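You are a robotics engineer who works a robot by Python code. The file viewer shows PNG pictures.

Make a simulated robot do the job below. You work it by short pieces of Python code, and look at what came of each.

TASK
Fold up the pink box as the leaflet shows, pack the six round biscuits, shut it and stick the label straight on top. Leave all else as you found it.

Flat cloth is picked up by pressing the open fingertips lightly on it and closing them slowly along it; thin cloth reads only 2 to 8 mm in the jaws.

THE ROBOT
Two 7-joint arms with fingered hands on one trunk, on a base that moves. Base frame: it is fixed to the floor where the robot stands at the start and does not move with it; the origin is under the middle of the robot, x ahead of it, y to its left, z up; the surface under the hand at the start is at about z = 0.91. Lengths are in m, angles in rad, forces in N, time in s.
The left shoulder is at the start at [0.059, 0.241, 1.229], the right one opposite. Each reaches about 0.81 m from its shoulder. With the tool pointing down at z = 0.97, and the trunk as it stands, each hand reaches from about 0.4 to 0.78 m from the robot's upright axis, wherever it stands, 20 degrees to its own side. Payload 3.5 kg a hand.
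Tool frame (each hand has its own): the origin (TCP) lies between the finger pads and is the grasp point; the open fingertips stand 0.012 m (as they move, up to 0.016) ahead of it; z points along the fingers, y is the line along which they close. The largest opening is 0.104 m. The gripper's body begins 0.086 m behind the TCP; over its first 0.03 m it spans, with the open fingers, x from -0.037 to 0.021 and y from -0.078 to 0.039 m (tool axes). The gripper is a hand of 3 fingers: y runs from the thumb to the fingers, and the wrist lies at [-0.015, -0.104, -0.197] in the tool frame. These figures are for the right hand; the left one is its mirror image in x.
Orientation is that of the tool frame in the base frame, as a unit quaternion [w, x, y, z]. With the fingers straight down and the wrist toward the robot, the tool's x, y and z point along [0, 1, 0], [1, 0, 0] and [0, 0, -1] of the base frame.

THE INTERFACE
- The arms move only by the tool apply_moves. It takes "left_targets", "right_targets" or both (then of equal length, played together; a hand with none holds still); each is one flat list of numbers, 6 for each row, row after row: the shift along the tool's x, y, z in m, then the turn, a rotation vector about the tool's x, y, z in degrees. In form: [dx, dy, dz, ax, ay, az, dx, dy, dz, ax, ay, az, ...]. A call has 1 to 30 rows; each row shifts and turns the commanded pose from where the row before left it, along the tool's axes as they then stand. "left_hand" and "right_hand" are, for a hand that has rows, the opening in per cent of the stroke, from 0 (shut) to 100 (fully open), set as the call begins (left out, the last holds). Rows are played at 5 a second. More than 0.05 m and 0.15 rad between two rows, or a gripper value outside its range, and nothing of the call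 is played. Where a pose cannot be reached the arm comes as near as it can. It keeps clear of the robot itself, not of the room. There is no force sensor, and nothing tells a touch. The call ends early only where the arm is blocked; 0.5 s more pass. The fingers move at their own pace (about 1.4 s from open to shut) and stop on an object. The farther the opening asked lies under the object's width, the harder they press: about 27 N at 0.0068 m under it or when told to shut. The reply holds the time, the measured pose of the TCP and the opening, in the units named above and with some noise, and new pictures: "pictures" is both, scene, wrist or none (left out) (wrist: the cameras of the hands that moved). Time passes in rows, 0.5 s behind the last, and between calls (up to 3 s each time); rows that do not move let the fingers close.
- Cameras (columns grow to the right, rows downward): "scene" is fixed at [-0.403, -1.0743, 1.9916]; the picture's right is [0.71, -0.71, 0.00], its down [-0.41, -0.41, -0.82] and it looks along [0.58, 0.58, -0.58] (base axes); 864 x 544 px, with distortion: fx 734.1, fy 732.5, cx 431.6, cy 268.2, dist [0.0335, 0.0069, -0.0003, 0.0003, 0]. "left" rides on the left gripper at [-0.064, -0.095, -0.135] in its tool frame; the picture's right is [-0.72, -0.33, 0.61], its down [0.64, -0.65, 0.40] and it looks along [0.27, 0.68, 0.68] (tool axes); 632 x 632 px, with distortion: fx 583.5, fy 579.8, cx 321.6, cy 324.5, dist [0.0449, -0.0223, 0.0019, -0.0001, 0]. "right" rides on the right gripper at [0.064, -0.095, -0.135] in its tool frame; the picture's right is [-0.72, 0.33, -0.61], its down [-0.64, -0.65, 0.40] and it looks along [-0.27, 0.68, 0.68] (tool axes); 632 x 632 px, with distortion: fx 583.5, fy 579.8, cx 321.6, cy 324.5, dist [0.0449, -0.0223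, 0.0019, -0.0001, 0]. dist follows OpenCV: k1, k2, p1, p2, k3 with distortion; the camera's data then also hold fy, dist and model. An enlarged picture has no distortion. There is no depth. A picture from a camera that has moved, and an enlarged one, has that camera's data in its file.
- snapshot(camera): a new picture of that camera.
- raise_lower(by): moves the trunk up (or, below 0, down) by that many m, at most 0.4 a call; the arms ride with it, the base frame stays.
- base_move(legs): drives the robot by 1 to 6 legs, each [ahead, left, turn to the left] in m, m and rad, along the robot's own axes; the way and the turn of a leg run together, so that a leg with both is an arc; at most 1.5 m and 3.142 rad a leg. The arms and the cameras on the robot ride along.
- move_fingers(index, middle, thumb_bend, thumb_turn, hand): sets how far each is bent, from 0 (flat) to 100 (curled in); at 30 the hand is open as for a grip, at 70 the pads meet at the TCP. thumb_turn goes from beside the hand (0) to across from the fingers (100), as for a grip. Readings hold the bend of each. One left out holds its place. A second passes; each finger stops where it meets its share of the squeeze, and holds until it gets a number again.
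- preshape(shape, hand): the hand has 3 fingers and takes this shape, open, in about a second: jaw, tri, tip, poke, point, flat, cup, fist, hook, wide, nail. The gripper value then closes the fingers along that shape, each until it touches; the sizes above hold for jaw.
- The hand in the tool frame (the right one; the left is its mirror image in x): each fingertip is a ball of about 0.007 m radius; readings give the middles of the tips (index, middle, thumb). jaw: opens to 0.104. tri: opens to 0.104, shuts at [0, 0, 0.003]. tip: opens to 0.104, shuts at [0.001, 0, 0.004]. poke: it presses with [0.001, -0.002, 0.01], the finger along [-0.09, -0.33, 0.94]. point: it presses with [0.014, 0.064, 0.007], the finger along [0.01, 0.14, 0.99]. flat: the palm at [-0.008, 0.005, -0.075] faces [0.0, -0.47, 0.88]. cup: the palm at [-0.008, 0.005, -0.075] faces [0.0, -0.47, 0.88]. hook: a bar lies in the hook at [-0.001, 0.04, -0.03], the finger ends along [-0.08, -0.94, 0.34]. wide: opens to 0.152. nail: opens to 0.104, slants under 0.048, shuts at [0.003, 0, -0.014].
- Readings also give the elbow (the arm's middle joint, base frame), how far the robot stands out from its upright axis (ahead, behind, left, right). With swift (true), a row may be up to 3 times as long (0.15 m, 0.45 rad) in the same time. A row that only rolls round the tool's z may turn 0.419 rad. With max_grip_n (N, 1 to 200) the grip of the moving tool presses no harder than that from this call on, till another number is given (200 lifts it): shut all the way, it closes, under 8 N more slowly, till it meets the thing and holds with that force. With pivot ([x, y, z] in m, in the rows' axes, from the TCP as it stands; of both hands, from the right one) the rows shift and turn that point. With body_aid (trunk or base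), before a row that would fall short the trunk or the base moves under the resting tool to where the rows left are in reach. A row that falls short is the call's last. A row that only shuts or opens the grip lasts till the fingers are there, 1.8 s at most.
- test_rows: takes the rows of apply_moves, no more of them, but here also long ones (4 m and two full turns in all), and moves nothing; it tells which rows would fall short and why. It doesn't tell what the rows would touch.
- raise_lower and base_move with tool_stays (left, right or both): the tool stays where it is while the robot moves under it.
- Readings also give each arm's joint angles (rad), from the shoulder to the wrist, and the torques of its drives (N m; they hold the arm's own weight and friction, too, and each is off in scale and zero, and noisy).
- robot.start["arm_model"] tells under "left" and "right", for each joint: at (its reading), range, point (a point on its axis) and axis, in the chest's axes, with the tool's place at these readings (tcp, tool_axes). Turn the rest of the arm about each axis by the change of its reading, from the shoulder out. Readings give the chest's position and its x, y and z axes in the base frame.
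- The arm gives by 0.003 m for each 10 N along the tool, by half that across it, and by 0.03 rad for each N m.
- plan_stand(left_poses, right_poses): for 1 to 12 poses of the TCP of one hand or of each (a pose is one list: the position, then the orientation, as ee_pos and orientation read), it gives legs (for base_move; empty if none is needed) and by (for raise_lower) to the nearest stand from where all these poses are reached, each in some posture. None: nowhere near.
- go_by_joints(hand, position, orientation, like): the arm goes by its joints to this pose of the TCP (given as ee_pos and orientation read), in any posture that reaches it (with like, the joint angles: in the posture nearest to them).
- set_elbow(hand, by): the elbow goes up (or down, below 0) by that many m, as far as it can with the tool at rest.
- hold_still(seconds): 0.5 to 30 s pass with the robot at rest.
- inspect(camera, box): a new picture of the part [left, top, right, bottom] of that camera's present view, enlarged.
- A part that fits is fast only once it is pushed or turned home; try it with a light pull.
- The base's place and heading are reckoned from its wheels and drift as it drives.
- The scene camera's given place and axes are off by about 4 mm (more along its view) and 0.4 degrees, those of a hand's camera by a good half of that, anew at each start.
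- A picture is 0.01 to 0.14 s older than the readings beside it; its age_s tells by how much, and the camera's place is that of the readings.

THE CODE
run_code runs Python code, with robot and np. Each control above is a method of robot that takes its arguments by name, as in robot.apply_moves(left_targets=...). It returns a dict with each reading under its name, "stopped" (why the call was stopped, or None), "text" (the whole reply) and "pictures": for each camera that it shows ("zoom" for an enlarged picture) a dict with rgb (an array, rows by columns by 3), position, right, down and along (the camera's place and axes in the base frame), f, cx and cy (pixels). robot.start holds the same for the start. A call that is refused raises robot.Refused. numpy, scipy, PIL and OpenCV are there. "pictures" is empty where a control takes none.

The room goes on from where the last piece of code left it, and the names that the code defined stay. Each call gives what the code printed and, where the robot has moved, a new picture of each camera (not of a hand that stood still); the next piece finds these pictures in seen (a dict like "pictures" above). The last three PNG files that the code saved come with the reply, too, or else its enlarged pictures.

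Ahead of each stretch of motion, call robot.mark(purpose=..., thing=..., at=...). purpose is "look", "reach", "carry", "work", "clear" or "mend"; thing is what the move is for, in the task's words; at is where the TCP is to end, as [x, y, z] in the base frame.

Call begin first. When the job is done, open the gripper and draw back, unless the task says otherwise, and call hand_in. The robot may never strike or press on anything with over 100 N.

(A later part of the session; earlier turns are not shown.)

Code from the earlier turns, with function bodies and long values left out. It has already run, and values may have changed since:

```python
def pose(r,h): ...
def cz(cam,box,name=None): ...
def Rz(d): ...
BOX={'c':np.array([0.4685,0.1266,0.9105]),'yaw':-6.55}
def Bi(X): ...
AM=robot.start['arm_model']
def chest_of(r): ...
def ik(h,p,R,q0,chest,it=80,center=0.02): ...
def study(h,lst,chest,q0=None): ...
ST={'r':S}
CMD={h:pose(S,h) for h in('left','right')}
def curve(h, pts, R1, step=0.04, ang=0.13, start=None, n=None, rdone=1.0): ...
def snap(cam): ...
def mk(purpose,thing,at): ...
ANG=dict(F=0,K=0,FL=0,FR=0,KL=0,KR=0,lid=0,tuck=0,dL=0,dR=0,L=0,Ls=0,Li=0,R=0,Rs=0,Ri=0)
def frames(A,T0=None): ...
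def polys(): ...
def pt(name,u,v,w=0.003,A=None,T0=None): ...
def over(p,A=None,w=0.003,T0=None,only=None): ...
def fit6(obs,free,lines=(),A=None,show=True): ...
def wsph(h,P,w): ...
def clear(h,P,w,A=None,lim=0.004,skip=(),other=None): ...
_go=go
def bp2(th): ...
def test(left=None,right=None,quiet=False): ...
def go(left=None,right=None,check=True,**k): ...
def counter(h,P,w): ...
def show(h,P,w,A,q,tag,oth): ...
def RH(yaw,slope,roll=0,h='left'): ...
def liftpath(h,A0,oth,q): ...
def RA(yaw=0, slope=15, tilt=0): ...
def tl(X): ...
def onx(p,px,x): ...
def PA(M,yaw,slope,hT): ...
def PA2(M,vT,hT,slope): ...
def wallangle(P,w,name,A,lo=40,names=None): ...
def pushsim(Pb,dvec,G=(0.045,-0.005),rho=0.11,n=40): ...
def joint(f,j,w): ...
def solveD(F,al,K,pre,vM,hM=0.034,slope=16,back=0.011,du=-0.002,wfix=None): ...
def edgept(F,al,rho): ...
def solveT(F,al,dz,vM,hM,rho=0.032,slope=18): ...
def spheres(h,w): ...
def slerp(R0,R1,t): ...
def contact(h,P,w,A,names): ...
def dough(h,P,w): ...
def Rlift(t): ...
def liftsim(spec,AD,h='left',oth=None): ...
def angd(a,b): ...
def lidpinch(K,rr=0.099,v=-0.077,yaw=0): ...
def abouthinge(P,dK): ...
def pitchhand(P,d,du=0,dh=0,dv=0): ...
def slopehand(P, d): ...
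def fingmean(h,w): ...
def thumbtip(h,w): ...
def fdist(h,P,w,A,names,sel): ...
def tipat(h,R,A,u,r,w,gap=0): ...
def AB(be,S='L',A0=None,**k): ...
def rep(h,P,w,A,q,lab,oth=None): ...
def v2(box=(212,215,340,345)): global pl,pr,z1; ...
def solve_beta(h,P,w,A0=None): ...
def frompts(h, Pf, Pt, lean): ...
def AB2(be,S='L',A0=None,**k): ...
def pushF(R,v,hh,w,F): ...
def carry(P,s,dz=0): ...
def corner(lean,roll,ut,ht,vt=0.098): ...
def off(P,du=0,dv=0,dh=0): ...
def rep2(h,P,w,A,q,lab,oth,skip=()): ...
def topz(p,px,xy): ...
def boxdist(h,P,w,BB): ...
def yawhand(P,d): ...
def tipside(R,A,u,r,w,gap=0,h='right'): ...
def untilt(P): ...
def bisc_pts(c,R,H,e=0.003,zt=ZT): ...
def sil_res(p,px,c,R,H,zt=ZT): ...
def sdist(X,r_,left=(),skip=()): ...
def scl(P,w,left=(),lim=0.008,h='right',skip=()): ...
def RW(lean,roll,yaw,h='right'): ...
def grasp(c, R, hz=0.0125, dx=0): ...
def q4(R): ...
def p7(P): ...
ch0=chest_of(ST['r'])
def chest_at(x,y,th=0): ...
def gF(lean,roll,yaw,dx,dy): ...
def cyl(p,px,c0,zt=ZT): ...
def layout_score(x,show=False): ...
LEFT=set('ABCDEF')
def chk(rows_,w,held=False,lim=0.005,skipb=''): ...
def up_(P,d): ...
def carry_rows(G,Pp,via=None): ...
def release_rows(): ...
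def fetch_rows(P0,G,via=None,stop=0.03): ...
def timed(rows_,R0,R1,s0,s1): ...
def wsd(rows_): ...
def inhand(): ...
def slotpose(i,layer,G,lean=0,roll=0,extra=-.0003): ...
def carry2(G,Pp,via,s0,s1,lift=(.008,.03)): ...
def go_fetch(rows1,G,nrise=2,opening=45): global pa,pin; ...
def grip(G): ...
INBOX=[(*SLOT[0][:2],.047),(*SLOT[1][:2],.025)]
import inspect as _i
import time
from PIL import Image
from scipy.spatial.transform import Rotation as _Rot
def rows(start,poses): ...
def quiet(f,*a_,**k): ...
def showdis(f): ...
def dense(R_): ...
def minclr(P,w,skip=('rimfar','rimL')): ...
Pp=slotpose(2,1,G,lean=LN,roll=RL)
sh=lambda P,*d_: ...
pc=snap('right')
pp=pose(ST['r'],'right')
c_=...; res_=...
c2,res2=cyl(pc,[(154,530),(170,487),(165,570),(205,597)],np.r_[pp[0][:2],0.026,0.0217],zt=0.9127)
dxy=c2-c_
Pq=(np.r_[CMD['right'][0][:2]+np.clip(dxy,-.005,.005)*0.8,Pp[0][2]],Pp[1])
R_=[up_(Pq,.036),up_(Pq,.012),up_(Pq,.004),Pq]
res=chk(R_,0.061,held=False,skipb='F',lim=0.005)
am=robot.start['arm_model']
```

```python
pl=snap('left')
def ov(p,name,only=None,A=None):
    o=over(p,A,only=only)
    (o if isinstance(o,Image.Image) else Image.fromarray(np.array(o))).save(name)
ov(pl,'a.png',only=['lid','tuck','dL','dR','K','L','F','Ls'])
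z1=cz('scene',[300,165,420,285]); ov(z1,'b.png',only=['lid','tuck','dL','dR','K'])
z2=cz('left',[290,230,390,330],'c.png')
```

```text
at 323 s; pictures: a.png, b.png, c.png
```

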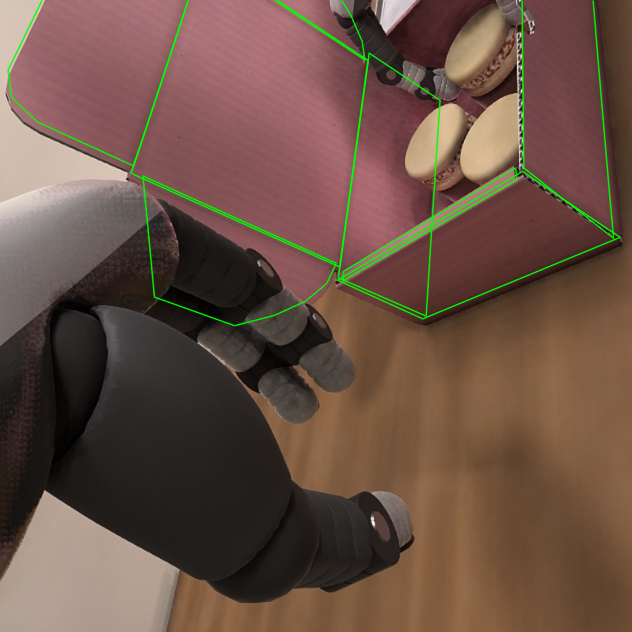

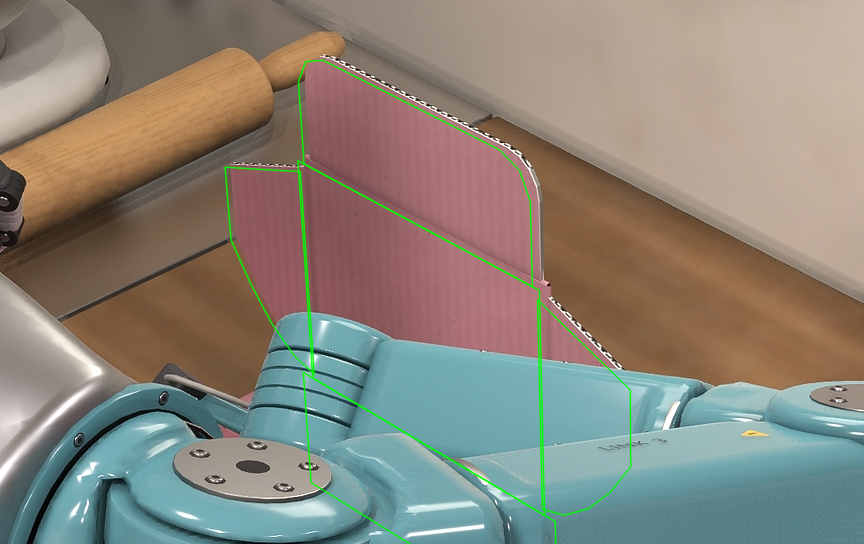

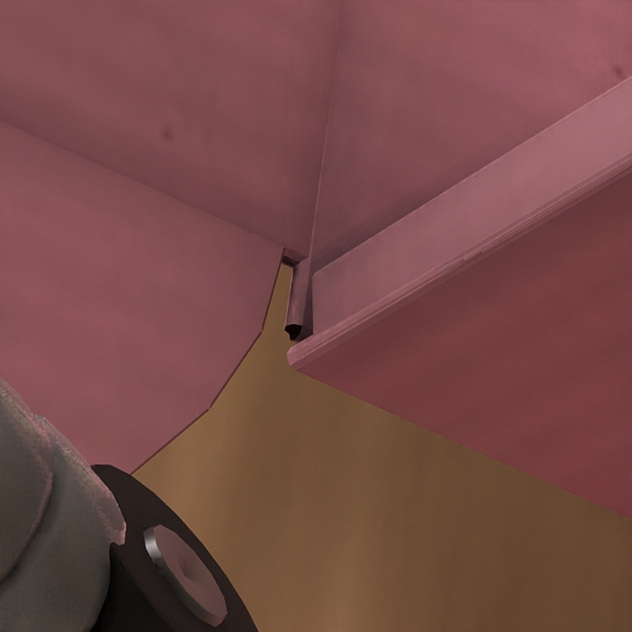

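```python
def Rb(): return Rz(np.radians(BOX['yaw'])) if abs(np.arctan2(Rz(1.0)[1,0],Rz(1.0)[0,0])-1.0)<1e-6 else Rz(BOX['yaw'])
def rotv(ax,deg): return _Rot.from_rotvec(np.array(ax,float)/np.linalg.norm(ax)*np.radians(deg)).as_matrix()
def AA(**k):
    A_=dict(ANG); A_.update(k); return A_
def ppose(name,u,v,zf,yf,A,tilt=0,spin=0,w=0.0015):
    Rp,tp=frames(A)[name]; Rw=Rb()@Rp
    z_=np.array(zf,float); z_/=np.linalg.norm(z_); y_=np.array(yf,float); x_=np.cross(y_,z_)
    R_=Rw@np.c_[x_,y_,z_]@rotv((0,1,0),spin)@rotv((1,0,0),tilt)
    return (pt(name,u,v,w,A)-R_@np.array([0,0,0.003]),R_)
SG={'left':1,'right':-1}
def tuckP(h_,tau,ys=1,tilt=0,lid=0,beta=0):
    s_=SG[h_]; be=np.radians(beta)
    return ppose('tuck',0.276+0.042,s_*0.071,(-np.sin(be),-s_*np.cos(be),0),(0,0,ys),AA(tuck=tau,lid=lid),tilt)
def flapP(h_,th,lid,ys=1,tilt=0,beta=45,spin=0,tau=70,sp=0.094,dp=0.052):
    s_=SG[h_]; be=np.radians(beta)
    return ppose('d'+h_[0].upper(),0.1415+sp,s_*(0.0905+dp),(-np.cos(be),-s_*np.sin(be),0),(0,0,ys),AA(dL=th,dR=th,lid=lid,tuck=tau),tilt,spin)
print(Rb()); print(ch0)
P_=flapP('left',0,0); print(P_); print('wrist',P_[0]+P_[1]@np.array([.015,-.104,-.197]))
P_=flapP('left',0,0,tilt=28); print('wrist',P_[0]+P_[1]@np.array([.015,-.104,-.197]))
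def seqik(h_,Ps,chest,seeds=12,q0=None,rng=np.random.default_rng(0)):
    lo,hi=np.array(AM[h_]['rng']).T; out=[]
    S=[np.array(q0)] if q0 is not None else [np.array(ST['r'][h_+'_joint angles'])]+[lo+(hi-lo)*rng.uniform(.15,.85,7) for _ in range(seeds)]
    for q in S:
        qs=[];e=0;m=9;jump=0;el=[]
        for i,P in enumerate(Ps):
            q2,ep,er,pts=ik(h_,P[0],P[1],q,chest,it=80 if i==0 else 30)
            if i: jump=max(jump,np.abs(q2-q).max())
            q=q2; qs.append(q); e=max(e,ep+er*0.1); m=min(m,np.minimum(q-lo,hi-q).min()); el.append(pts[3])
            if e>0.02: break
        out.append((e,m,jump,qs,el))
    return sorted(out,key=lambda o:(o[0]>0.002,-o[1] if o[0]<=0.002 else o[0]))
t0=time.time()
for bx in [0.04,-0.04,-0.12]:
    ch=chest_at(bx,0.06,0)
    for ys in (1,-1):
        sg=ys
        Ps=[flapP('left',th,0,ys,tilt=(-28*(1-th/90) if ys==1 else -30*th/90)) for th in range(0,91,15)]+[flapP('left',90,l,ys,tilt=(0 if ys==1 else -30)) for l in (15,30,46)]
        o=seqik('left',Ps,ch,seeds=5)[0]
        print(bx,ys,'e %.3f m %.2f j %.2f'%o[:3],np.round(o[3][0],2),np.round(o[3][-1],2),'wr',np.round(Ps[0][0]+Ps[0][1]@[.015,-.104,-.197],2),np.round(Ps[-1][0]+Ps[-1][1]@[.015,-.104,-.197],2))
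print(time.time()-t0)
```

```text
[[ 1.     -0.0075  0.    ]
 [ 0.0075  1.      0.    ]
 [ 0.      0.      1.    ]]
(array([-0.0835,  0.0398,  1.2809]), array([[ 0.9971, -0.001 ,  0.0756],
       [ 0.001 ,  1.    ,  0.0001],
       [-0.0756,  0.    ,  0.9971]]))
(array([0.5148, 0.2054, 1.0803]), array([[ 0.0242, -0.9996, -0.0136],
       [-0.7069, -0.0075, -0.7072],
       [ 0.7069,  0.0267, -0.7069]]))
wrist [0.6218 0.3349 1.2273]
wrist [0.5161 0.3521 1.2481]
0.04 1 e 0.157 m 0.00 j 0.00 [ 1.67 -0.21  2.57  0.28 -1.83 -2.01  3.  ] [ 1.67 -0.21  2.57  0.28 -1.83 -2.01  3.  ] wr [0.7  0.28 1.17] [0.21 0.25 1.03]
0.04 -1 e 0.032 m 0.00 j 1.49 [ 1.93  0.4  -2.3   1.38 -1.25  0.1  -1.97] [ 1.82 -0.4  -2.26  1.13  1.22 -1.84 -3.  ] wr [0.41 0.35 1.21] [ 0.29 -0.04  1.  ]
-0.04 1 e 0.237 m 0.00 j 0.00 [ 1.59 -0.05 -1.16  0.03  2.23 -2.01 -2.85] [ 1.59 -0.05 -1.16  0.03  2.23 -2.01 -2.85] wr [0.7  0.28 1.17] [0.21 0.25 1.03]
-0.04 -1 e 0.039 m 0.00 j 0.99 [ 1.2   0.01 -0.34  0.73  0.84 -1.    0.42] [ 1.45 -0.4  -1.69  0.56  0.37 -1.79  2.7 ] wr [0.41 0.35 1.21] [ 0.29 -0.04  1.  ]
-0.12 1 e 0.297 m 0.05 j 0.00 [ 1.73 -0.16  1.55  0.08 -0.9  -1.92  2.87] [ 1.73 -0.16  1.55  0.08 -0.9  -1.92  2.87] wr [0.7  0.28 1.17] [0.21 0.25 1.03]
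-0.12 -1 e 0.062 m 0.00 j 0.00 [ 1.57 -0.18  2.34  0.18  1.65  0.7   3.  ] [ 1.57 -0.18  2.34  0.18  1.65  0.7   3.  ] wr [0.41 0.35 1.21] [ 0.29 -0.04  1.  ]
3.9913432598114014
at 323 s; pictures: none, as the robot has not moved
```

```python
def wr(h_,P): return P[0]+P[1]@np.array([.015*SG[h_],-.104,-.197])
t0=time.time()
for bx in [0.04,-0.04,-0.10]:
    ch=chest_at(bx,0.06,0)
    for ys,t_a,t_b,be in [(1,15,0,45),(1,0,0,45),(1,15,0,25),(-1,0,25,45),(-1,0,25,25)]:
        Ps=[flapP('left',th,0,ys,tilt=t_a+(t_b-t_a)*th/90,beta=be) for th in range(0,91,15)]+[flapP('left',90,l,ys,tilt=t_b,beta=be) for l in (15,30,46)]
        o=seqik('left',Ps,ch,seeds=6)[0]
        print(bx,(ys,t_a,t_b,be),'e %.3f m %.2f j %.2f'%o[:3],len(o[3]),np.round(o[3][0],2),np.round(o[3][-1],2),'wr',np.round(wr('left',Ps[0]),2),np.round(wr('left',Ps[6]),2),np.round(wr('left',Ps[-1]),2))
print(time.time()-t0)
```

```text
0.04 (1, 15, 0, 45) e 0.040 m 0.00 j 0.00 1 [ 1.7  -0.2   2.35  0.32 -1.57 -1.76  3.  ] [ 1.7  -0.2   2.35  0.32 -1.57 -1.76  3.  ] wr [0.57 0.35 1.24] [0.34 0.25 1.23] [0.21 0.25 1.03]
0.04 (1, 0, 0, 45) e 0.096 m 0.01 j 0.00 1 [ 1.57 -0.03 -1.15  0.15  2.01 -1.97 -2.99] [ 1.57 -0.03 -1.15  0.15  2.01 -1.97 -2.99] wr [0.62 0.33 1.23] [0.34 0.25 1.23] [0.21 0.25 1.03]
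0.04 (1, 15, 0, 25) e 0.050 m 0.15 j 0.00 1 [ 1.67 -0.11 -1.75  0.19 -0.84  1.73  0.28] [ 1.67 -0.11 -1.75  0.19 -0.84  1.73  0.28] wr [0.57 0.28 1.28] [0.4  0.25 1.27] [0.23 0.25 1.1 ]
0.04 (-1, 0, 25, 45) e 0.000 m 0.04 j 0.57 10 [ 1.53  0.54 -1.6   1.38 -1.8   0.51 -1.91] [ 1.54 -0.31 -2.53  1.52 -2.76  1.9   1.  ] wr [0.41 0.35 1.21] [0.3  0.14 1.23] [0.18 0.14 1.  ]
0.04 (-1, 0, 25, 25) e 0.000 m 0.22 j 0.41 10 [ 1.71  0.4  -1.76  1.34 -1.87  0.77 -1.87] [ 1.69 -0.18 -2.32  1.71 -2.57  1.7   0.83] wr [0.41 0.3  1.26] [0.36 0.14 1.28] [0.19 0.14 1.08]
-0.04 (1, 15, 0, 45) e 0.120 m 0.00 j 0.00 1 [ 1.6  -0.06 -0.99  0.03 -1.38  1.77  0.07] [ 1.6  -0.06 -0.99  0.03 -1.38  1.77  0.07] wr [0.57 0.35 1.24] [0.34 0.25 1.23] [0.21 0.25 1.03]
-0.04 (1, 0, 0, 45) e 0.165 m 0.13 j 0.00 1 [ 1.78 -0.21  2.44  0.47  1.36  1.83 -0.23] [ 1.78 -0.21  2.44  0.47  1.36  1.83 -0.23] wr [0.62 0.33 1.23] [0.34 0.25 1.23] [0.21 0.25 1.03]
-0.04 (1, 15, 0, 25) e 0.109 m 0.00 j 0.00 1 [ 1.77 -0.32  2.25  0.39 -1.72 -1.6   3.  ] [ 1.77 -0.32  2.25  0.39 -1.72 -1.6   3.  ] wr [0.57 0.28 1.28] [0.4  0.25 1.27] [0.23 0.25 1.1 ]
-0.04 (-1, 0, 25, 45) e 0.000 m 0.00 j 0.73 10 [ 1.38  0.22 -1.15  0.73 -1.62  0.72 -2.58] [ 1.49 -0.26 -2.49  1.22 -2.86  1.64  0.88] wr [0.41 0.35 1.21] [0.3  0.14 1.23] [0.18 0.14 1.  ]
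-0.04 (-1, 0, 25, 25) e 0.000 m 0.19 j 0.59 10 [ 1.52  0.1  -1.3   0.64 -1.85  0.88 -2.46] [ 1.62 -0.12 -2.26  1.43 -2.67  1.48  0.62] wr [0.41 0.3  1.26] [0.36 0.14 1.28] [0.19 0.14 1.08]
-0.1 (1, 15, 0, 45) e 0.177 m 0.00 j 0.00 1 [ 1.61 -0.06 -1.34  0.03 -0.94  1.74  0.07] [ 1.61 -0.06 -1.34  0.03 -0.94  1.74  0.07] wr [0.57 0.35 1.24] [0.34 0.25 1.23] [0.21 0.25 1.03]
-0.1 (1, 0, 0, 45) e 0.206 m 0.15 j 0.00 1 [ 1.44  0.09 -0.76  0.48  1.59 -1.75 -2.85] [ 1.44  0.09 -0.76  0.48  1.59 -1.75 -2.85] wr [0.62 0.33 1.23] [0.34 0.25 1.23] [0.21 0.25 1.03]
-0.1 (1, 15, 0, 25) e 0.181 m 0.14 j 0.00 1 [ 1.73 -0.21  2.4   0.17  1.06  1.64  0.04] [ 1.73 -0.21  2.4   0.17  1.06  1.64  0.04] wr [0.57 0.28 1.28] [0.4  0.25 1.27] [0.23 0.25 1.1 ]
-0.1 (-1, 0, 25, 45) e 0.039 m 0.00 j 0.00 1 [ 1.52 -0.11  0.64  0.03  0.13 -0.78  0.04] [ 1.52 -0.11  0.64  0.03  0.13 -0.78  0.04] wr [0.41 0.35 1.21] [0.3  0.14 1.23] [0.18 0.14 1.  ]
-0.1 (-1, 0, 25, 25) e 0.043 m 0.14 j 0.00 1 [ 1.53 -0.13 -0.82  0.18  1.   -0.82  0.35] [ 1.53 -0.13 -0.82  0.18  1.   -0.82  0.35] wr [0.41 0.3  1.26] [0.36 0.14 1.28] [0.19 0.14 1.08]
17.91800045967102
at 323 s; pictures: none, as the robot has not moved
```

```python
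t0=time.time()
for bx in [0.02]:
    ch=chest_at(bx,0.06,0)
    for ys,tl,be in [(-1,0,0),(-1,15,0),(-1,0,25),(-1,15,25),(1,15,0),(1,28,0),(1,28,25)]:
        Ps=[tuckP('left',ta,ys,tilt=tl,beta=be) for ta in range(0,131,13)]
        for o in seqik('left',Ps,ch,seeds=6)[:2]:
            print(bx,(ys,tl,be),'e %.3f m %.2f j %.2f'%o[:3],len(o[3]),np.round(o[3][0],2),np.round(o[3][-1],2),'wr',np.round(wr('left',Ps[0]),2),np.round(wr('left',Ps[7]),2),np.round(wr('left',Ps[-1]),2))
print(time.time()-t0)
```

```text
0.02 (-1, 0, 0) e 0.021 m 0.00 j 0.00 1 [ 1.77 -0.4   2.57  0.96 -0.54 -1.28 -0.65] [ 1.77 -0.4   2.57  0.96 -0.54 -1.28 -0.65] wr [0.41 0.33 1.15] [0.49 0.33 1.01] [0.56 0.33 1.02]
0.02 (-1, 0, 0) e 0.025 m 0.11 j 0.52 7 [ 1.51  0.38 -1.81  1.16 -1.99 -0.33 -1.15] [ 1.23 -0.07 -1.88  0.14 -2.2  -1.52 -1.88] wr [0.41 0.33 1.15] [0.49 0.33 1.01] [0.56 0.33 1.02]
0.02 (-1, 15, 0) e 0.024 m 0.08 j 0.31 8 [ 1.65 -0.31  2.44  0.65  2.49  1.35  2.68] [ 1.35 -0.14  2.43  0.14  2.65  1.64  1.17] wr [0.47 0.35 1.15] [0.49 0.35 1.07] [0.52 0.35 1.06]
0.02 (-1, 15, 0) e 0.025 m 0.11 j 0.31 8 [ 1.51  0.19 -1.89  0.65  0.52  0.78  2.72] [ 1.28 -0.03 -1.35  0.14  0.14  1.5   1.2 ] wr [0.47 0.35 1.15] [0.49 0.35 1.07] [0.52 0.35 1.06]
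0.02 (-1, 0, 25) e 0.042 m 0.00 j 0.73 10 [ 1.27  0.33 -1.05  1.23 -1.83  0.6  -2.05] [ 1.14 -0.13 -1.78  0.04 -2.26 -1.71 -2.69] wr [0.41 0.32 1.23] [0.4  0.32 1.02] [0.49 0.32 0.97]
0.02 (-1, 0, 25) e 0.042 m 0.00 j 0.73 10 [ 1.34  0.36 -1.18  1.23 -1.75  0.52 -2.02] [ 1.14 -0.13 -1.78  0.04 -2.26 -1.71 -2.69] wr [0.41 0.32 1.23] [0.4  0.32 1.02] [0.49 0.32 0.97]
0.02 (-1, 15, 25) e 0.022 m 0.00 j 0.49 11 [ 1.27  0.08 -0.6   0.78  1.47 -1.03  0.5 ] [ 1.15 -0.13  0.16  0.03  1.96 -1.62 -2.81] wr [0.47 0.34 1.24] [0.39 0.34 1.07] [0.45 0.34 1.  ]
0.02 (-1, 15, 25) e 0.022 m 0.00 j 0.49 11 [ 1.34  0.16 -0.88  0.78  1.74 -0.92  0.49] [ 1.15 -0.13  0.16  0.03  1.96 -1.62 -2.81] wr [0.47 0.34 1.24] [0.39 0.34 1.07] [0.45 0.34 1.  ]
0.02 (1, 15, 0) e 0.061 m 0.00 j 0.00 1 [ 1.29 -0.12  0.14  0.43  1.39 -1.74 -3.  ] [ 1.29 -0.12  0.14  0.43  1.39 -1.74 -3.  ] wr [0.56 0.35 1.17] [0.46 0.35 1.17] [0.44 0.35 1.12]
0.02 (1, 15, 0) e 0.062 m 0.00 j 0.00 1 [ 1.29 -0.05 -0.17  0.41  1.7  -1.67 -3.  ] [ 1.29 -0.05 -0.17  0.41  1.7  -1.67 -3.  ] wr [0.56 0.35 1.17] [0.46 0.35 1.17] [0.44 0.35 1.12]
0.02 (1, 28, 0) e 0.025 m 0.30 j 0.00 1 [ 1.47  0.07 -1.53  0.33 -0.06  1.44 -0.14] [ 1.47  0.07 -1.53  0.33 -0.06  1.44 -0.14] wr [0.51 0.36 1.18] [0.46 0.36 1.12] [0.47 0.36 1.08]
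0.02 (1, 28, 0) e 0.025 m 0.00 j 0.00 1 [ 1.25 -0.08 -0.05  0.49  1.57 -1.56 -3.  ] [ 1.25 -0.08 -0.05  0.49  1.57 -1.56 -3.  ] wr [0.51 0.36 1.18] [0.46 0.36 1.12] [0.47 0.36 1.08]
0.02 (1, 28, 25) e 0.022 m 0.30 j 0.00 1 [ 1.49 -0.06 -0.52  0.33 -1.5   1.57  0.24] [ 1.49 -0.06 -0.52  0.33 -1.5   1.57  0.24] wr [0.52 0.33 1.27] [0.36 0.33 1.12] [0.4  0.33 1.02]
0.02 (1, 28, 25) e 0.022 m 0.03 j 0.00 1 [ 1.62 -0.11 -1.26  0.06 -0.74  1.56  0.09] [ 1.62 -0.11 -1.26  0.06 -0.74  1.56  0.09] wr [0.52 0.33 1.27] [0.36 0.33 1.12] [0.4  0.33 1.02]
12.261234045028687
at 323 s; pictures: none, as the robot has not moved
```

```python
chn=chest_of(ST['r'])
print(list(wsph('right',CMD['right'],0.02)[0]))
for ys,tl,be in [(-1,0,0),(-1,10,0),(-1,18,0),(-1,0,20),(-1,12,20),(1,10,0),(1,20,0),(1,20,20)]:
    taus=list(range(0,131,13))
    Ps=[tuckP('right',ta,ys,tilt=tl,beta=be) for ta in taus]
    os_=seqik('right',Ps,chn,q0=ST['r']['right_joint angles'])+seqik('right',Ps,chn,seeds=5)[:1]
    for o in os_:
        print((ys,tl,be),'e %.3f m %.2f j %.2f'%o[:3],len(o[3]),np.round(o[3][0],2),np.round(o[3][-1],2),'wr',np.round(wr('right',Ps[0]),2),np.round(wr('right',Ps[-1]),2))
    for i in (0,7,9,10):
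        print('    ',taus[i],clear('right',Ps[i],0.003,AA(tuck=taus[i]),lim=0.012,skip=('tuck',)),'|',scl(Ps[i],0.003,lim=0.03)[1])
```

```text
['iMCP', 'iMCP', 'iPIP', 'iPIP', 'iPIP', 'iPIP', 'iDIP', 'iDIP', 'iDIP', 'iDIP', 'itip', 'itip', 'itip', 'mMCP', 'mMCP', 'mPIP', 'mPIP', 'mPIP', 'mPIP', 'mDIP', 'mDIP', 'mDIP', 'mDIP', 'mtip', 'mtip', 'mtip', 'troot', 'troot', 'tbulge', 'tbulge', 'tbulge', 'tbulge', 'tMP', 'tMP', 'tMP', 'tMP', 'tIP', 'tIP', 'tIP', 'tIP', 'ttip', 'ttip', 'ttip', 'palm', 'palm', 'palm', 'palm', 'palm', 'palm', 'palm', 'palm', 'palm', 'palm', 'palm', 'palm', 'flange', 'flange', 'flange', 'wrist', 'cam']
(-1, 0, 0) e 0.000 m 0.32 j 0.22 11 [ 0.42  0.63 -0.59  2.19  0.41 -0.48  1.94] [ 0.68  0.45 -0.75  1.25 -0.35  1.4   0.62] wr [ 0.42 -0.21  1.15] [ 0.56 -0.21  1.02]
(-1, 0, 0) e 0.000 m 0.32 j 0.22 11 [ 0.42  0.63 -0.59  2.19  0.41 -0.48  1.94] [ 0.68  0.45 -0.75  1.25 -0.35  1.4   0.62] wr [ 0.42 -0.21  1.15] [ 0.56 -0.21  1.02]
     0  | 
     91  | disp/wrist -24; plate/wrist 7; label/wrist -18
     117 dR/tbulge 7 | disp/wrist -26; plate/wrist -25; label/wrist -19
     130 lid/tIP 10; dR/tbulge -2 | disp/wrist -15; plate/wrist -17; label/wrist -13
(-1, 10, 0) e 0.000 m 0.45 j 0.18 11 [ 0.68  0.82 -0.85  2.07  0.73 -0.22  1.86] [ 0.73  0.63 -0.91  1.47 -0.26  1.11  0.58] wr [ 0.45 -0.23  1.15] [ 0.54 -0.23  1.05]
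(-1, 10, 0) e 0.000 m 0.45 j 0.19 11 [ 0.71  0.84 -0.89  2.07  0.64 -0.2   1.96] [ 0.71  0.61 -0.88  1.47 -0.29  1.12  0.6 ] wr [ 0.45 -0.23  1.15] [ 0.54 -0.23  1.05]
     0  | 
     91  | disp/wrist 12; plate/wrist 30; label/wrist 9
     117  | disp/wrist 7; plate/wrist 9; label/wrist 4
     130 dR/tbulge 6 | disp/wrist 10; plate/wrist 9; label/wrist 7
(-1, 18, 0) e 0.000 m 0.56 j 0.19 11 [ 1.16  0.94 -1.41  1.95  0.98  0.11  1.84] [ 0.85  0.77 -1.13  1.63 -0.11  0.88  0.49] wr [ 0.48 -0.23  1.15] [ 0.52 -0.23  1.07]
(-1, 18, 0) e 0.000 m 0.56 j 0.19 11 [ 1.16  0.94 -1.41  1.95  0.98  0.11  1.84] [ 0.85  0.77 -1.13  1.63 -0.11  0.88  0.49] wr [ 0.48 -0.23  1.15] [ 0.52 -0.23  1.07]
     0  | 
     91  | 
     117  | disp/cam 29
     130  | disp/cam 19; label/wrist 30
(-1, 0, 20) e 0.000 m 0.20 j 0.29 11 [ 0.82  0.79 -0.84  2.26  0.52 -0.83  2.01] [ 0.38  0.26 -0.41  1.37 -0.49  1.33  0.49] wr [ 0.42 -0.2   1.22] [ 0.51 -0.2   0.98]
(-1, 0, 20) e 0.000 m 0.20 j 0.29 11 [ 0.82  0.79 -0.84  2.26  0.52 -0.83  2.01] [ 0.38  0.26 -0.41  1.37 -0.49  1.33  0.49] wr [ 0.42 -0.2   1.22] [ 0.51 -0.2   0.98]
     0  | 
     91  | disp/wrist -18; label/wrist 3
     117  | disp/wrist -43; plate/wrist 16; label/wrist -21; rimL/cam 24
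     130  | disp/wrist -43; plate/wrist -14; label/wrist -19; rimL/cam 10
(-1, 12, 20) e 0.000 m 0.27 j 0.29 11 [ 1.11  0.93 -1.13  2.11  0.94 -0.52  1.82] [ 0.3   0.39 -0.45  1.63 -0.53  1.    0.55] wr [ 0.46 -0.22  1.22] [ 0.48 -0.22  1.01]
(-1, 12, 20) e 0.000 m 0.27 j 0.29 11 [ 1.11  0.93 -1.13  2.11  0.94 -0.52  1.82] [ 0.3   0.39 -0.45  1.63 -0.53  1.    0.55] wr [ 0.46 -0.22  1.22] [ 0.48 -0.22  1.01]
     0  | 
     91  | disp/wrist 24
     117  | disp/wrist -19; label/wrist -18
     130  | disp/wrist -31; plate/wrist 18; label/wrist -29; rimL/cam 23
(1, 10, 0) e 0.000 m 0.03 j 0.54 11 [ 1.9   0.6  -2.37  1.48 -2.55 -1.23  2.51] [ 1.    0.96 -1.33  2.12 -2.26  0.31 -0.48] wr [ 0.59 -0.22  1.17] [ 0.43 -0.23  1.14]
(1, 10, 0) e 0.000 m 0.38 j 0.19 11 [ 0.9   0.56 -0.7   1.48 -0.74  1.3   0.31] [ 0.68  0.87 -0.93  2.12 -2.07  0.5  -0.81] wr [ 0.59 -0.22  1.17] [ 0.43 -0.23  1.14]
     0  | 
     91  | 
     117 lid/iPIP 8; dR/palm -4 | 
     130 lid/iDIP -1; dR/palm -15 | 
(1, 20, 0) e 0.000 m 0.18 j 0.38 11 [ 1.93  0.71 -2.34  1.69 -2.47 -0.97  2.42] [ 1.42  0.93 -1.89  1.98 -2.07 -0.17 -0.55] wr [ 0.55 -0.23  1.17] [ 0.46 -0.23  1.11]
(1, 20, 0) e 0.000 m 0.18 j 0.38 11 [ 1.93  0.71 -2.34  1.69 -2.47 -0.97  2.42] [ 1.42  0.93 -1.89  1.98 -2.07 -0.17 -0.55] wr [ 0.55 -0.23  1.17] [ 0.46 -0.23  1.11]
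     0  | 
     91  | 
     117 lid/iPIP 3; dR/palm -10 | 
     130 lid/iPIP -6; dR/palm -13 | 
(1, 20, 20) e 0.000 m 0.21 j 0.45 11 [ 1.33  0.81 -1.22  1.72 -0.73  0.94  0.58] [ 0.27  0.66 -0.69  2.06 -2.12  0.2  -1.01] wr [ 0.55 -0.21  1.25] [ 0.4  -0.22  1.06]
(1, 20, 20) e 0.000 m 0.21 j 0.49 11 [ 0.85  0.44 -0.43  1.72  1.82 -1.43 -2.24] [ 0.62  0.86 -1.15  2.06 -0.98 -0.19 -1.95] wr [ 0.55 -0.21  1.25] [ 0.4  -0.22  1.06]
     0  | 
     91  | 
     117 lid/iPIP 11; dR/iPIP 10 | 
     130 lid/iPIP 0; dR/iMCP -5 |
at 323 s; pictures: none, as the robot has not moved
```

```python
def equiv(P,base):
    bx,by,th=ST['r']['robot x, y, heading']
    R0_=Rz(np.degrees(th)) if abs(Rz(90)[1,0]-1)<1e-6 else Rz(th)
    R1x=Rz(np.degrees(base[2])) if abs(Rz(90)[1,0]-1)<1e-6 else Rz(base[2])
    M=R0_@R1x.T
    return (M@(P[0]-np.array([base[0],base[1],0]))+np.array([bx,by,0]),M@P[1])
def useq(h_,be=28,tb=22,lid_end=42,spin=0):
    Ps=[flapP(h_,th,0,-1,tilt=tb*np.clip((th-20)/70,0,1),beta=be) for th in (0,22,45,68,90)]
    Ps+=[flapP(h_,90,lid_end*f,-1,tilt=tb,beta=be-spin*f) for f in (.25,.5,.75,1)]
    return Ps
def trytest(base,**k):
    a_={}
    for h_ in ('left','right'):
        Ps=[equiv(P,base) for P in useq(h_,**k)]
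        st_=CMD[h_]; pre=[up_(st_,.1)]+[((st_[0]+Ps[0][0])/2+np.array([0,0,.08]),Ps[0][1])]
        a_[h_+'_targets']=rows(st_,pre+Ps)
    return robot.test_rows(**a_)['text']
for base in [(0.04,0.06,0),(0.0,0.06,0),(-0.03,0.06,0)]:
    print(base,trytest(base)[:900]); print()
for P in useq('left'): print(np.round(wr('left',P),3))
```

```text
(0.04, 0.06, 0) left hand would fall short: row 7, 8, 9, 10, 11 (row 7: joint 6, 7 at its end (1 is at the shoulder); short by 0.011 m and 0.192 rad; the last pose is in reach with the trunk moved by 0.1 m; with body_aid the robot looks for a place from which the rows are in reach)
right hand would fall short: row 7, 8, 9, 10, 11 (row 7: joint 6, 7 at its end (1 is at the shoulder); short by 0.011 m and 0.175 rad; the last pose is in reach with the trunk moved by 0.1 m; with body_aid the robot looks for a place from which the rows are in reach)
left fingertips at the last pose, as now bent (base frame): [[0.39, 0.122, 1.023], [0.384, 0.12, 1.007], [0.38, 0.071, 1.025]]
right fingertips at the last pose, as now bent (base frame): [[0.44, -0.101, 1.024], [0.434, -0.103, 1.008], [0.404, -0.052, 1.027]]

(0.0, 0.06, 0) left hand would fall short: row 7, 8, 9, 10, 11 (row 7: joint 6, 7 at its end (1 is at the shoulder); short by 0.003 m and 0.052 rad; the last pose is in reach with the trunk moved by 0.05 m; with body_aid the robot looks for a place from which the rows are in reach)
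right hand would fall short: row 7, 8, 9, 10, 11 (row 7: joint 6, 7 at its end (1 is at the shoulder); short by 0.003 m and 0.035 rad; the last pose is in reach with the trunk moved by 0.05 m; with body_aid the robot looks for a place from which the rows are in reach)
left fingertips at the last pose, as now bent (base frame): [[0.429, 0.13, 1.023], [0.423, 0.129, 1.007], [0.419, 0.08, 1.025]]
right fingertips at the last pose, as now bent (base frame): [[0.479, -0.092, 1.024], [0.473, -0.094, 1.008], [0.443, -0.043, 1.027]]

(-0.03, 0.06, 0) left hand would fall short: row 8, 9, 10, 11 (row 8: joint 6, 7 at its end (1 is at the shoulder); short by 0.009 m and 0.07 rad; another posture of the arm reaches the last pose; with body_aid the robot looks for a place from which the rows are in reach)
right hand would fall short: row 8, 9, 10, 11 (row 8: joint 6, 7 at its end (1 is at the shoulder); short by 0.008 m and 0.07 rad; another posture of the arm reaches the last pose; with body_aid the robot looks for a place from which the rows are in reach)
left fingertips at the last pose, as now bent (base frame): [[0.458, 0.136, 1.023], [0.452, 0.135, 1.007], [0.448, 0.086, 1.025]]
right fingertips at the last pose, as now bent (base frame): [[0.508, -0.085, 1.024], [0.503, -0.088, 1.008], [0.472, -0.037, 1.027]]

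[0.415 0.31  1.25 ]
[0.365 0.26  1.253]
[0.349 0.213 1.263]
[0.346 0.168 1.27 ]
[0.35  0.129 1.274]
[0.3   0.128 1.239]
[0.257 0.128 1.196]
[0.223 0.128 1.146]
[0.198 0.127 1.09 ]
at 323 s; pictures: scene
```

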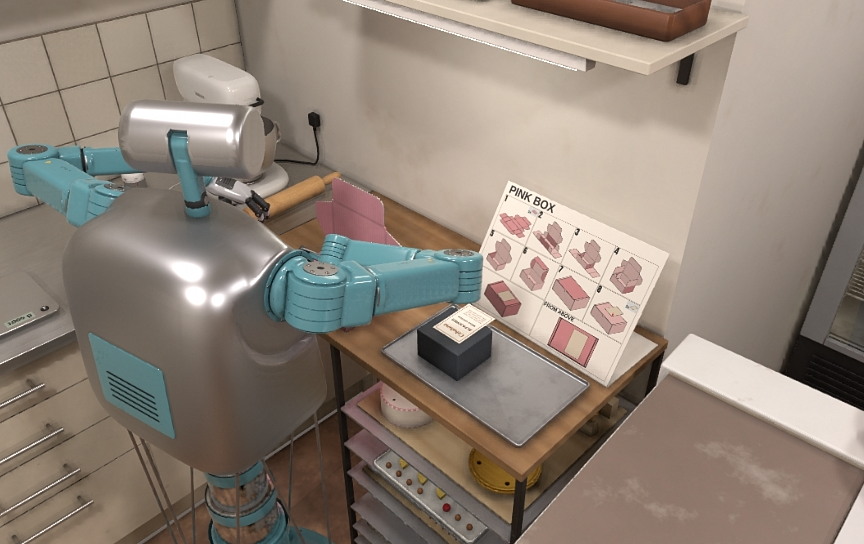

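```python
def useq(h_,be=28,ta=0,tb=22,lid_end=42,spin=0):
    Ps=[flapP(h_,th,0,-1,tilt=ta+(tb-ta)*np.clip((th-15)/75,0,1),beta=be) for th in (0,22,45,68,90)]
    Ps+=[flapP(h_,90,lid_end*f,-1,tilt=tb,beta=be-spin*f) for f in (.25,.5,.75,1)]
    return Ps
def trytest(base,dz=0,hands=('left','right'),**k):
    a_={}
    for h_ in hands:
        Ps=[up_(equiv(P,base),-dz) for P in useq(h_,**k)]
        st_=CMD[h_]; pre=[up_(st_,.1)]+[((st_[0]+Ps[0][0])/2+np.array([0,0,.08]),Ps[0][1])]
        a_[h_+'_targets']=rows(st_,pre+Ps)
    t=robot.test_rows(**a_)['text']
    return ' || '.join(l[:135] for l in t.splitlines() if 'fingertips' not in l)
for base,dz,k in [((-0.06,0.06,0),0,dict(ta=-15)),((-0.10,0.06,0),0,dict(ta=-20)),((-0.06,0.06,0),-0.1,dict(ta=-15)),((-0.06,0.06,0),0.1,dict(ta=-15)),
                  ((0.0,0.06,0),0.1,dict(ta=-10)),((0.0,0.06,0),-0.1,dict(ta=-10)),((-0.03,0.06,0),0,dict(ta=-10,tb=35)),((-0.06,0.06,0),0,dict(ta=-15,tb=32,be=45,spin=17))]:
    print(base,dz,k,trytest(base,dz,**k)); print()
```

```text
(-0.06, 0.06, 0) 0 {'ta': -15} every row is in reach

(-0.1, 0.06, 0) 0 {'ta': -20} every row is in reach

(-0.06, 0.06, 0) -0.1 {'ta': -15} left hand would fall short: row 9, 10, 11 (row 9: joint 6, 7 at its end (1 is at the shoulder); short by 0.02 m and 0.175 rad; another  || right hand would fall short: row 9, 10, 11 (row 9: joint 6, 7 at its end (1 is at the shoulder); short by 0.019 m and 0.157 rad; anothe

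(-0.06, 0.06, 0) 0.1 {'ta': -15} every row is in reach

(0.0, 0.06, 0) 0.1 {'ta': -10} every row is in reach

(0.0, 0.06, 0) -0.1 {'ta': -10} left hand would fall short: row 7, 8, 9, 10, 11 (row 7: joint 6, 7 at its end (1 is at the shoulder); short by 0.004 m and 0.052 rad; t || right hand would fall short: row 8, 9, 10, 11 (row 8: joint 3, 7 at its end (1 is at the shoulder); short by 0.015 m and 0.122 rad; the

(-0.03, 0.06, 0) 0 {'ta': -10, 'tb': 35} every row is in reach

(-0.06, 0.06, 0) 0 {'ta': -15, 'tb': 32, 'be': 45, 'spin': 17} every row is in reach
at 323 s; pictures: scene
```

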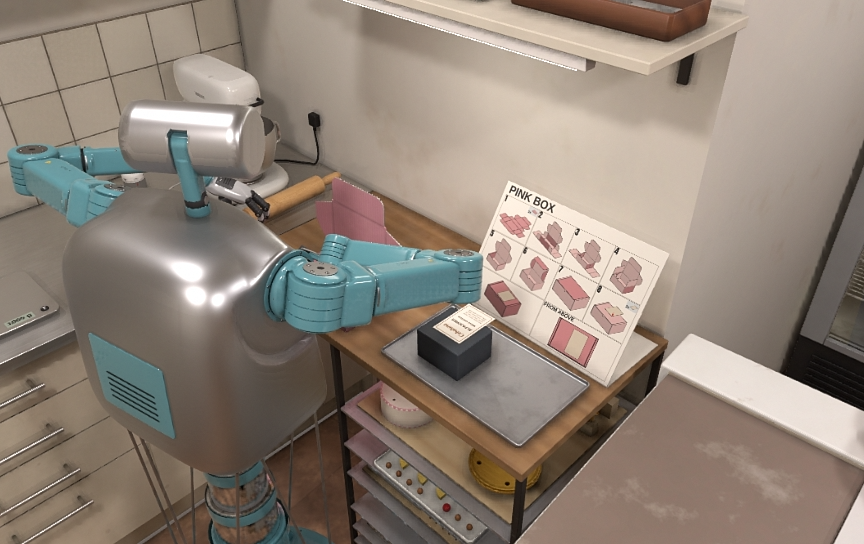

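```python
def bk(P,t): return (P[0]-P[1][:,2]*t,P[1])
P0=CMD['right']
rise=[up_(P0,.03),up_(P0,.062)]
T0_=tuckP('right',0,-1); preT=bk(T0_,0.04)
print(T0_[0],preT[0])
mid=curve('right',[(.43,-.01,1.09),(.44,-.10,1.17),(.515,-.10,1.162),preT[0]],T0_[1],step=0.04,start=rise[-1],ang=0.14,rdone=0.85)
R1_=rise+mid
for r_ in R1_: print(np.round(r_[0],3))
print(chk([P0]+R1_[:2],0.061,lim=0.007,skipb='F')); res=chk(dense(R1_[1:]),0.05,lim=0.012,skipb='F')
print(wsd(R1_)); test(right=R1_+[bk(T0_,.02),T0_]+[tuckP('right',ta,-1,tilt=14*min(1,ta/80)) for ta in range(12,121,12)])
```

```text
[ 0.5186 -0.0132  1.1606] [ 0.5189 -0.0532  1.1606]
[0.437 0.005 0.983]
[0.437 0.005 1.015]
[ 0.436 -0.     1.033]
[ 0.435 -0.008  1.051]
[ 0.436 -0.017  1.068]
[ 0.438 -0.027  1.084]
[ 0.442 -0.038  1.1  ]
[ 0.447 -0.049  1.115]
[ 0.454 -0.061  1.129]
[ 0.464 -0.071  1.141]
[ 0.478 -0.079  1.152]
[ 0.496 -0.081  1.159]
[ 0.512 -0.071  1.161]
[ 0.519 -0.053  1.161]
0 [0.437, 0.005, 0.953]   inbox/ttip 1
[(0, [0.437, 0.005, 0.953], '', ' inbox/ttip 1')]
[0.31, 0.31, 0.28, 0.26, 0.25, 0.23, 0.22, 0.22, 0.22, 0.23, 0.24, 0.26, 0.28, 0.28]
26 every row is in reach
at 323 s; pictures: scene
```

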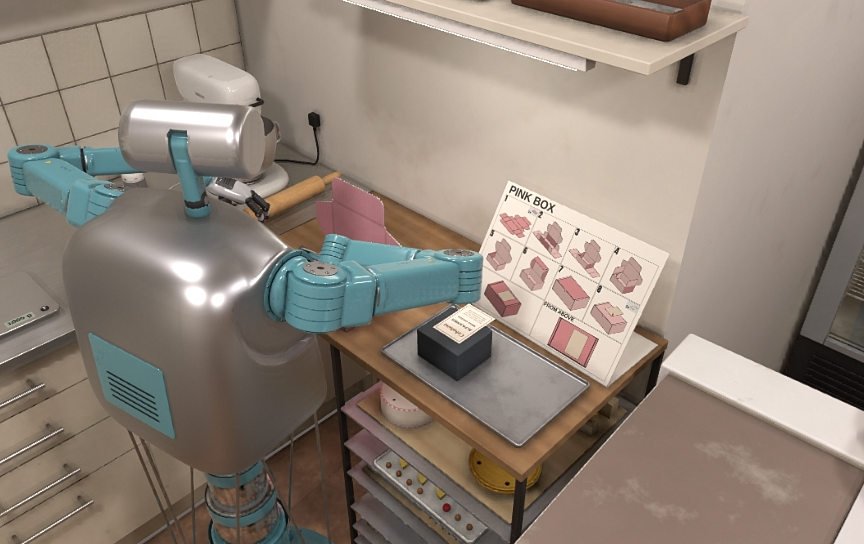

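```python
def bump(Ps,ax,deg,p=1.0):
    n=len(Ps); return [(P[0],P[1]@rotv(ax,deg*np.sin(np.pi*((i+1)/n)**p))) for i,P in enumerate(Ps)]
for c1,c2,bm in [((.43,-.01,1.09),(.44,-.10,1.17),0),((.43,-.01,1.09),(.44,-.10,1.17),12),((.45,.0,1.09),(.46,-.08,1.18),10),((.44,.0,1.09),(.46,-.07,1.19),14)]:
    mid=curve('right',[c1,c2,(.515,-.10,1.162),preT[0]],T0_[1],step=0.04,start=rise[-1],ang=0.13,rdone=0.95)
    mid=bump(mid,(1,0,0),bm)
    R1_=rise+mid
    res=quiet(chk,dense(R1_[1:]),0.05,lim=0.012,skipb='F')
    o=seqik('right',R1_,chn,q0=ST['r']['right_joint angles'])[0]
    print(c1,c2,bm,len(R1_),min(wsd(R1_)),'q4max',np.round(max(q[3] for q in o[3]),2),[(i,x,y) for i,_,x,y in res][:8])
```

```text
(0.43, -0.01, 1.09) (0.44, -0.1, 1.17) 0 13 0.22 q4max 2.5 []
(0.43, -0.01, 1.09) (0.44, -0.1, 1.17) 12 13 0.26 q4max 2.36 [(6, 'dR/mPIP 11', ''), (7, 'dR/mPIP 11', ''), (8, 'dR/mPIP 10', ''), (9, 'dR/mPIP 9', ''), (10, 'dR/mPIP 8', ''), (11, 'dR/mPIP 7', ''), (12, 'dR/mPIP 7', ''), (13, 'dR/mPIP 8', '')]
(0.45, 0.0, 1.09) (0.46, -0.08, 1.18) 10 13 0.27 q4max 2.33 [(0, 'lid/mPIP 12', ''), (1, 'lid/mPIP 10', ''), (2, 'lid/mPIP 9; dR/mPIP 11', ''), (3, 'lid/mPIP 7; dR/mPIP 9', ''), (4, 'lid/mPIP 6; dR/mPIP 6', ''), (5, 'lid/mPIP 5; dR/mPIP 5', ''), (6, 'lid/mPIP 3; dR/mPIP 3', ''), (7, 'lid/mPIP 2; dR/mPIP 2', '')]
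(0.44, 0.0, 1.09) (0.46, -0.07, 1.19) 14 13 0.28 q4max 2.29 [(1, 'lid/mPIP 11', ''), (2, 'lid/mPIP 10', ''), (3, 'lid/mPIP 9; dR/mPIP 10', ''), (4, 'lid/mPIP 8; dR/mPIP 8', ''), (5, 'lid/mPIP 7; dR/mPIP 7', ''), (6, 'lid/mPIP 5; dR/mPIP 5', ''), (7, 'lid/mPIP 4; dR/mPIP 4', ''), (8, 'lid/mPIP 3; dR/mPIP 3', '')]
at 323 s; pictures: none, as the robot has not moved
```

```python
mid=curve('right',[(.425,-.01,1.09),(.44,-.10,1.17),(.515,-.10,1.162),preT[0]],T0_[1],step=0.04,start=rise[-1],ang=0.13,rdone=0.95)
mid=bump(mid,(1,0,0),11,1.1)
R1_=rise+mid
res=chk(dense(R1_[1:]),0.05,lim=0.007,skipb='F'); print(wsd(R1_))
if not res:
    mk('clear','round biscuit',rise[-1][0])
    r=go(right=[P0]*3,rh=40,show=False); print(r['right_grip_width'])
    r=go(right=rise,rh=40,show=False); pin=snap('right')
    mk('reach','tuck flap of the lid',T0_[0])
    r=go(right=mid,rh=28)
    Image.fromarray(pin['rgb']).save('a.png')
    pl=snap('left'); ov(pl,'b.png',only=['lid','tuck','dL','dR'])
    pr=snap('right'); ov(pr,'c.png',only=['lid','tuck','dL','dR'])
```

```text
[0.31, 0.31, 0.29, 0.28, 0.27, 0.26, 0.26, 0.26, 0.26, 0.26, 0.27, 0.28, 0.28]
0.0613
right p [ 0.5186 -0.0536  1.1607] dev mm [-0.3 -0.4  0.1] deg [0.1 0.  0.3] w 0.0419 q [ 0.52  0.92 -0.74  2.22  0.13 -0.33  2.43] tq [9.58, 4.86, 3.8, 3.18, -0.31, 0.26, -0.13]
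at 329 s; pictures: scene, right, a.png, b.png, c.png
```

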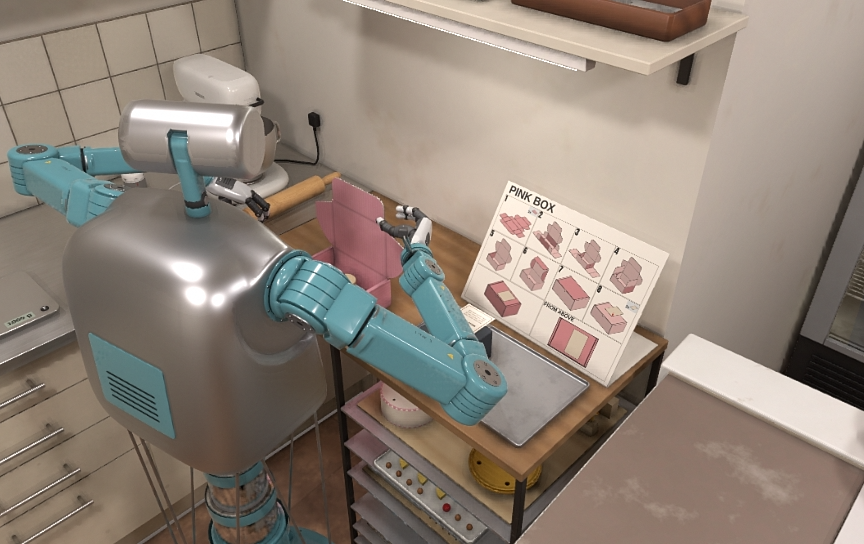

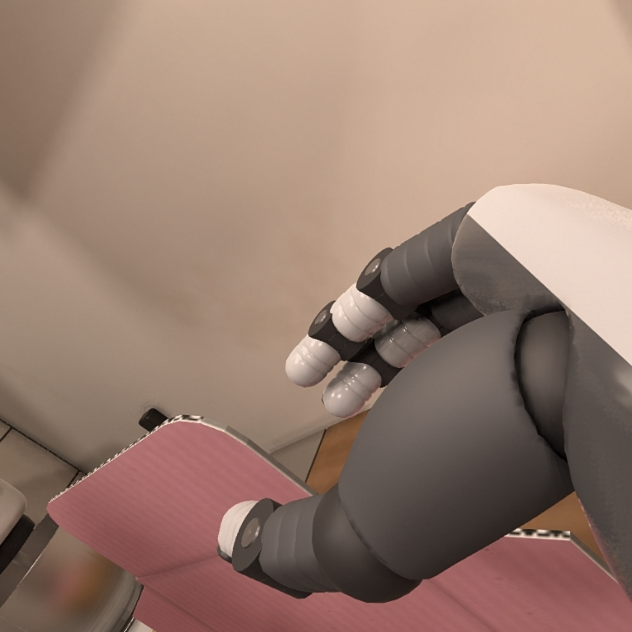

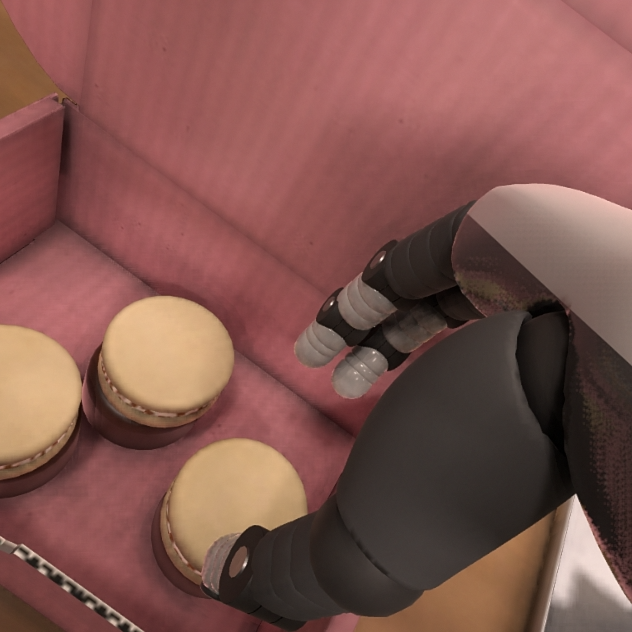

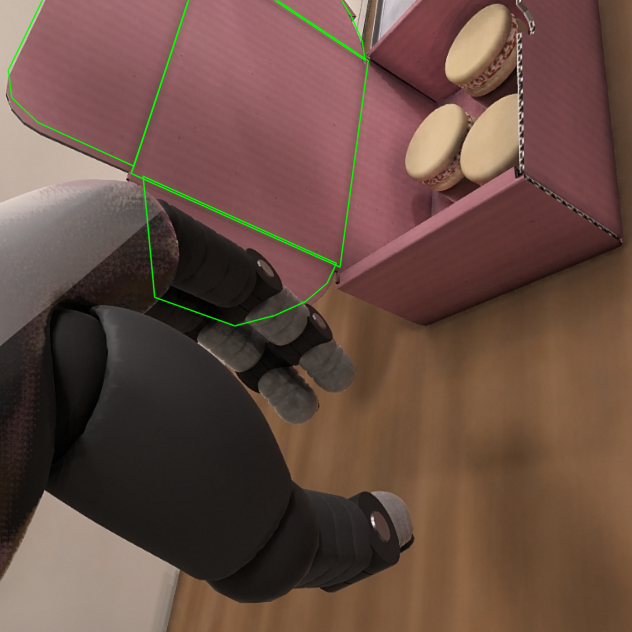

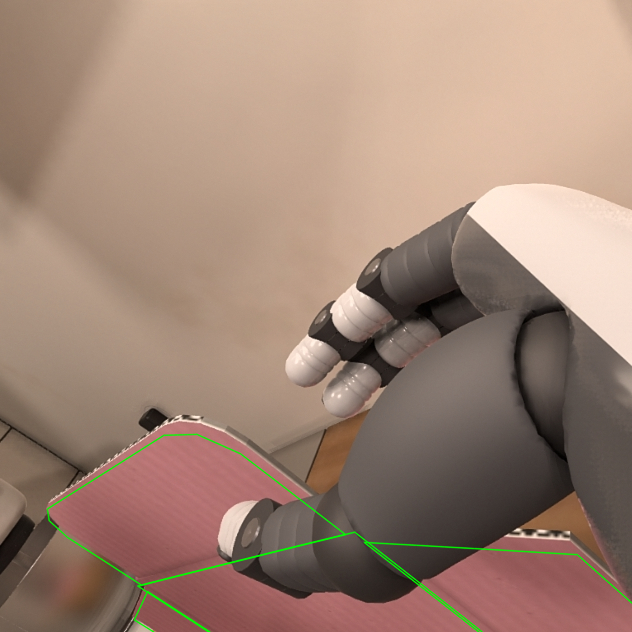

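```python
showdis(fit6)
zs=cz('scene',[300,170,420,320],'a.png')
zr=cz('right',[30,390,330,632],'b.png')
zl=cz('left',[0,40,200,240],'c.png')
```

```text
fit6 obs free lines A c0 setx t0 y0 dict A to L1 ANG |l1:| A BOX 'c' copy|self |call| c0 BOX 'yaw' y0 dict TIL |call| t0 A c0 free t0 y0 <code object setx at 0x558aeda6d1c0, file "code31", line 6> closure setx lines obs setx <code object f at 0x558aec81ef50, file "code31", line 14> closure f least_squares f np zeros|self len free |call| |call| |call| s_ np linalg norm|self f s_ x |call| None len free |call| |bina| reshape|self -1 3 |call| 1 ('axis',) |call| e setx s_ x |call| A2 show to L12 print 'c' BOX 'c' 'yaw %.2f' BOX 'yaw' % TIL items|self |call| k v to L4 k, v k round float v |call| 1 |call| to L3 v k free n to L10 n, n A2 to L9 to L7 n round float A2, n |call| 1 |call| to L7 n 'res mm' np round|self e 1 |call| |call| A2 |retu| v k n c0 copy|self |call| c y0 y dict A |call| A2 dict t0 |call| t zip free x |call| to L5 n, v n ('x', 'y', 'z') to L2 c 'xyz' index|self n |call| v 1000 / += to L1 n 'yaw' bool(==) to L3 y, v += y to L1 n, t to L4 t, n v += to L1 A n v + A2, n to L1 c BOX 'c' y BOX 'yaw' TIL update|self t |call| A2 |retu| setx x |call| A2 out obs to L2 p, n uvw, px pt n uvw INTRINSIC_LIST_TO_TUPLE A2 T0_ |call| ('A', 'T0') |call| X ray p, px |call| o, d X, o - d, X o - d @ * - e, out list e 1000 * |call| += out to L1 lines to L4 p, n a, b px pt n a INTRINSIC_LIST_TO_TUPLE A2 T0_ |call| ('A', 'T0') |call| X pt n b INTRINSIC_LIST_TO_TUPLE A2 T0_ |call| ('A', 'T0') |call| Y ray p, px |call| o, d out 1000 X, o - * nrm np cross|self d, Y X - |call| |call| @ 0 0 += out to L3 np r_ out, x 0.01 * |retu|
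at 329 s; pictures: a.png, b.png, c.png
```

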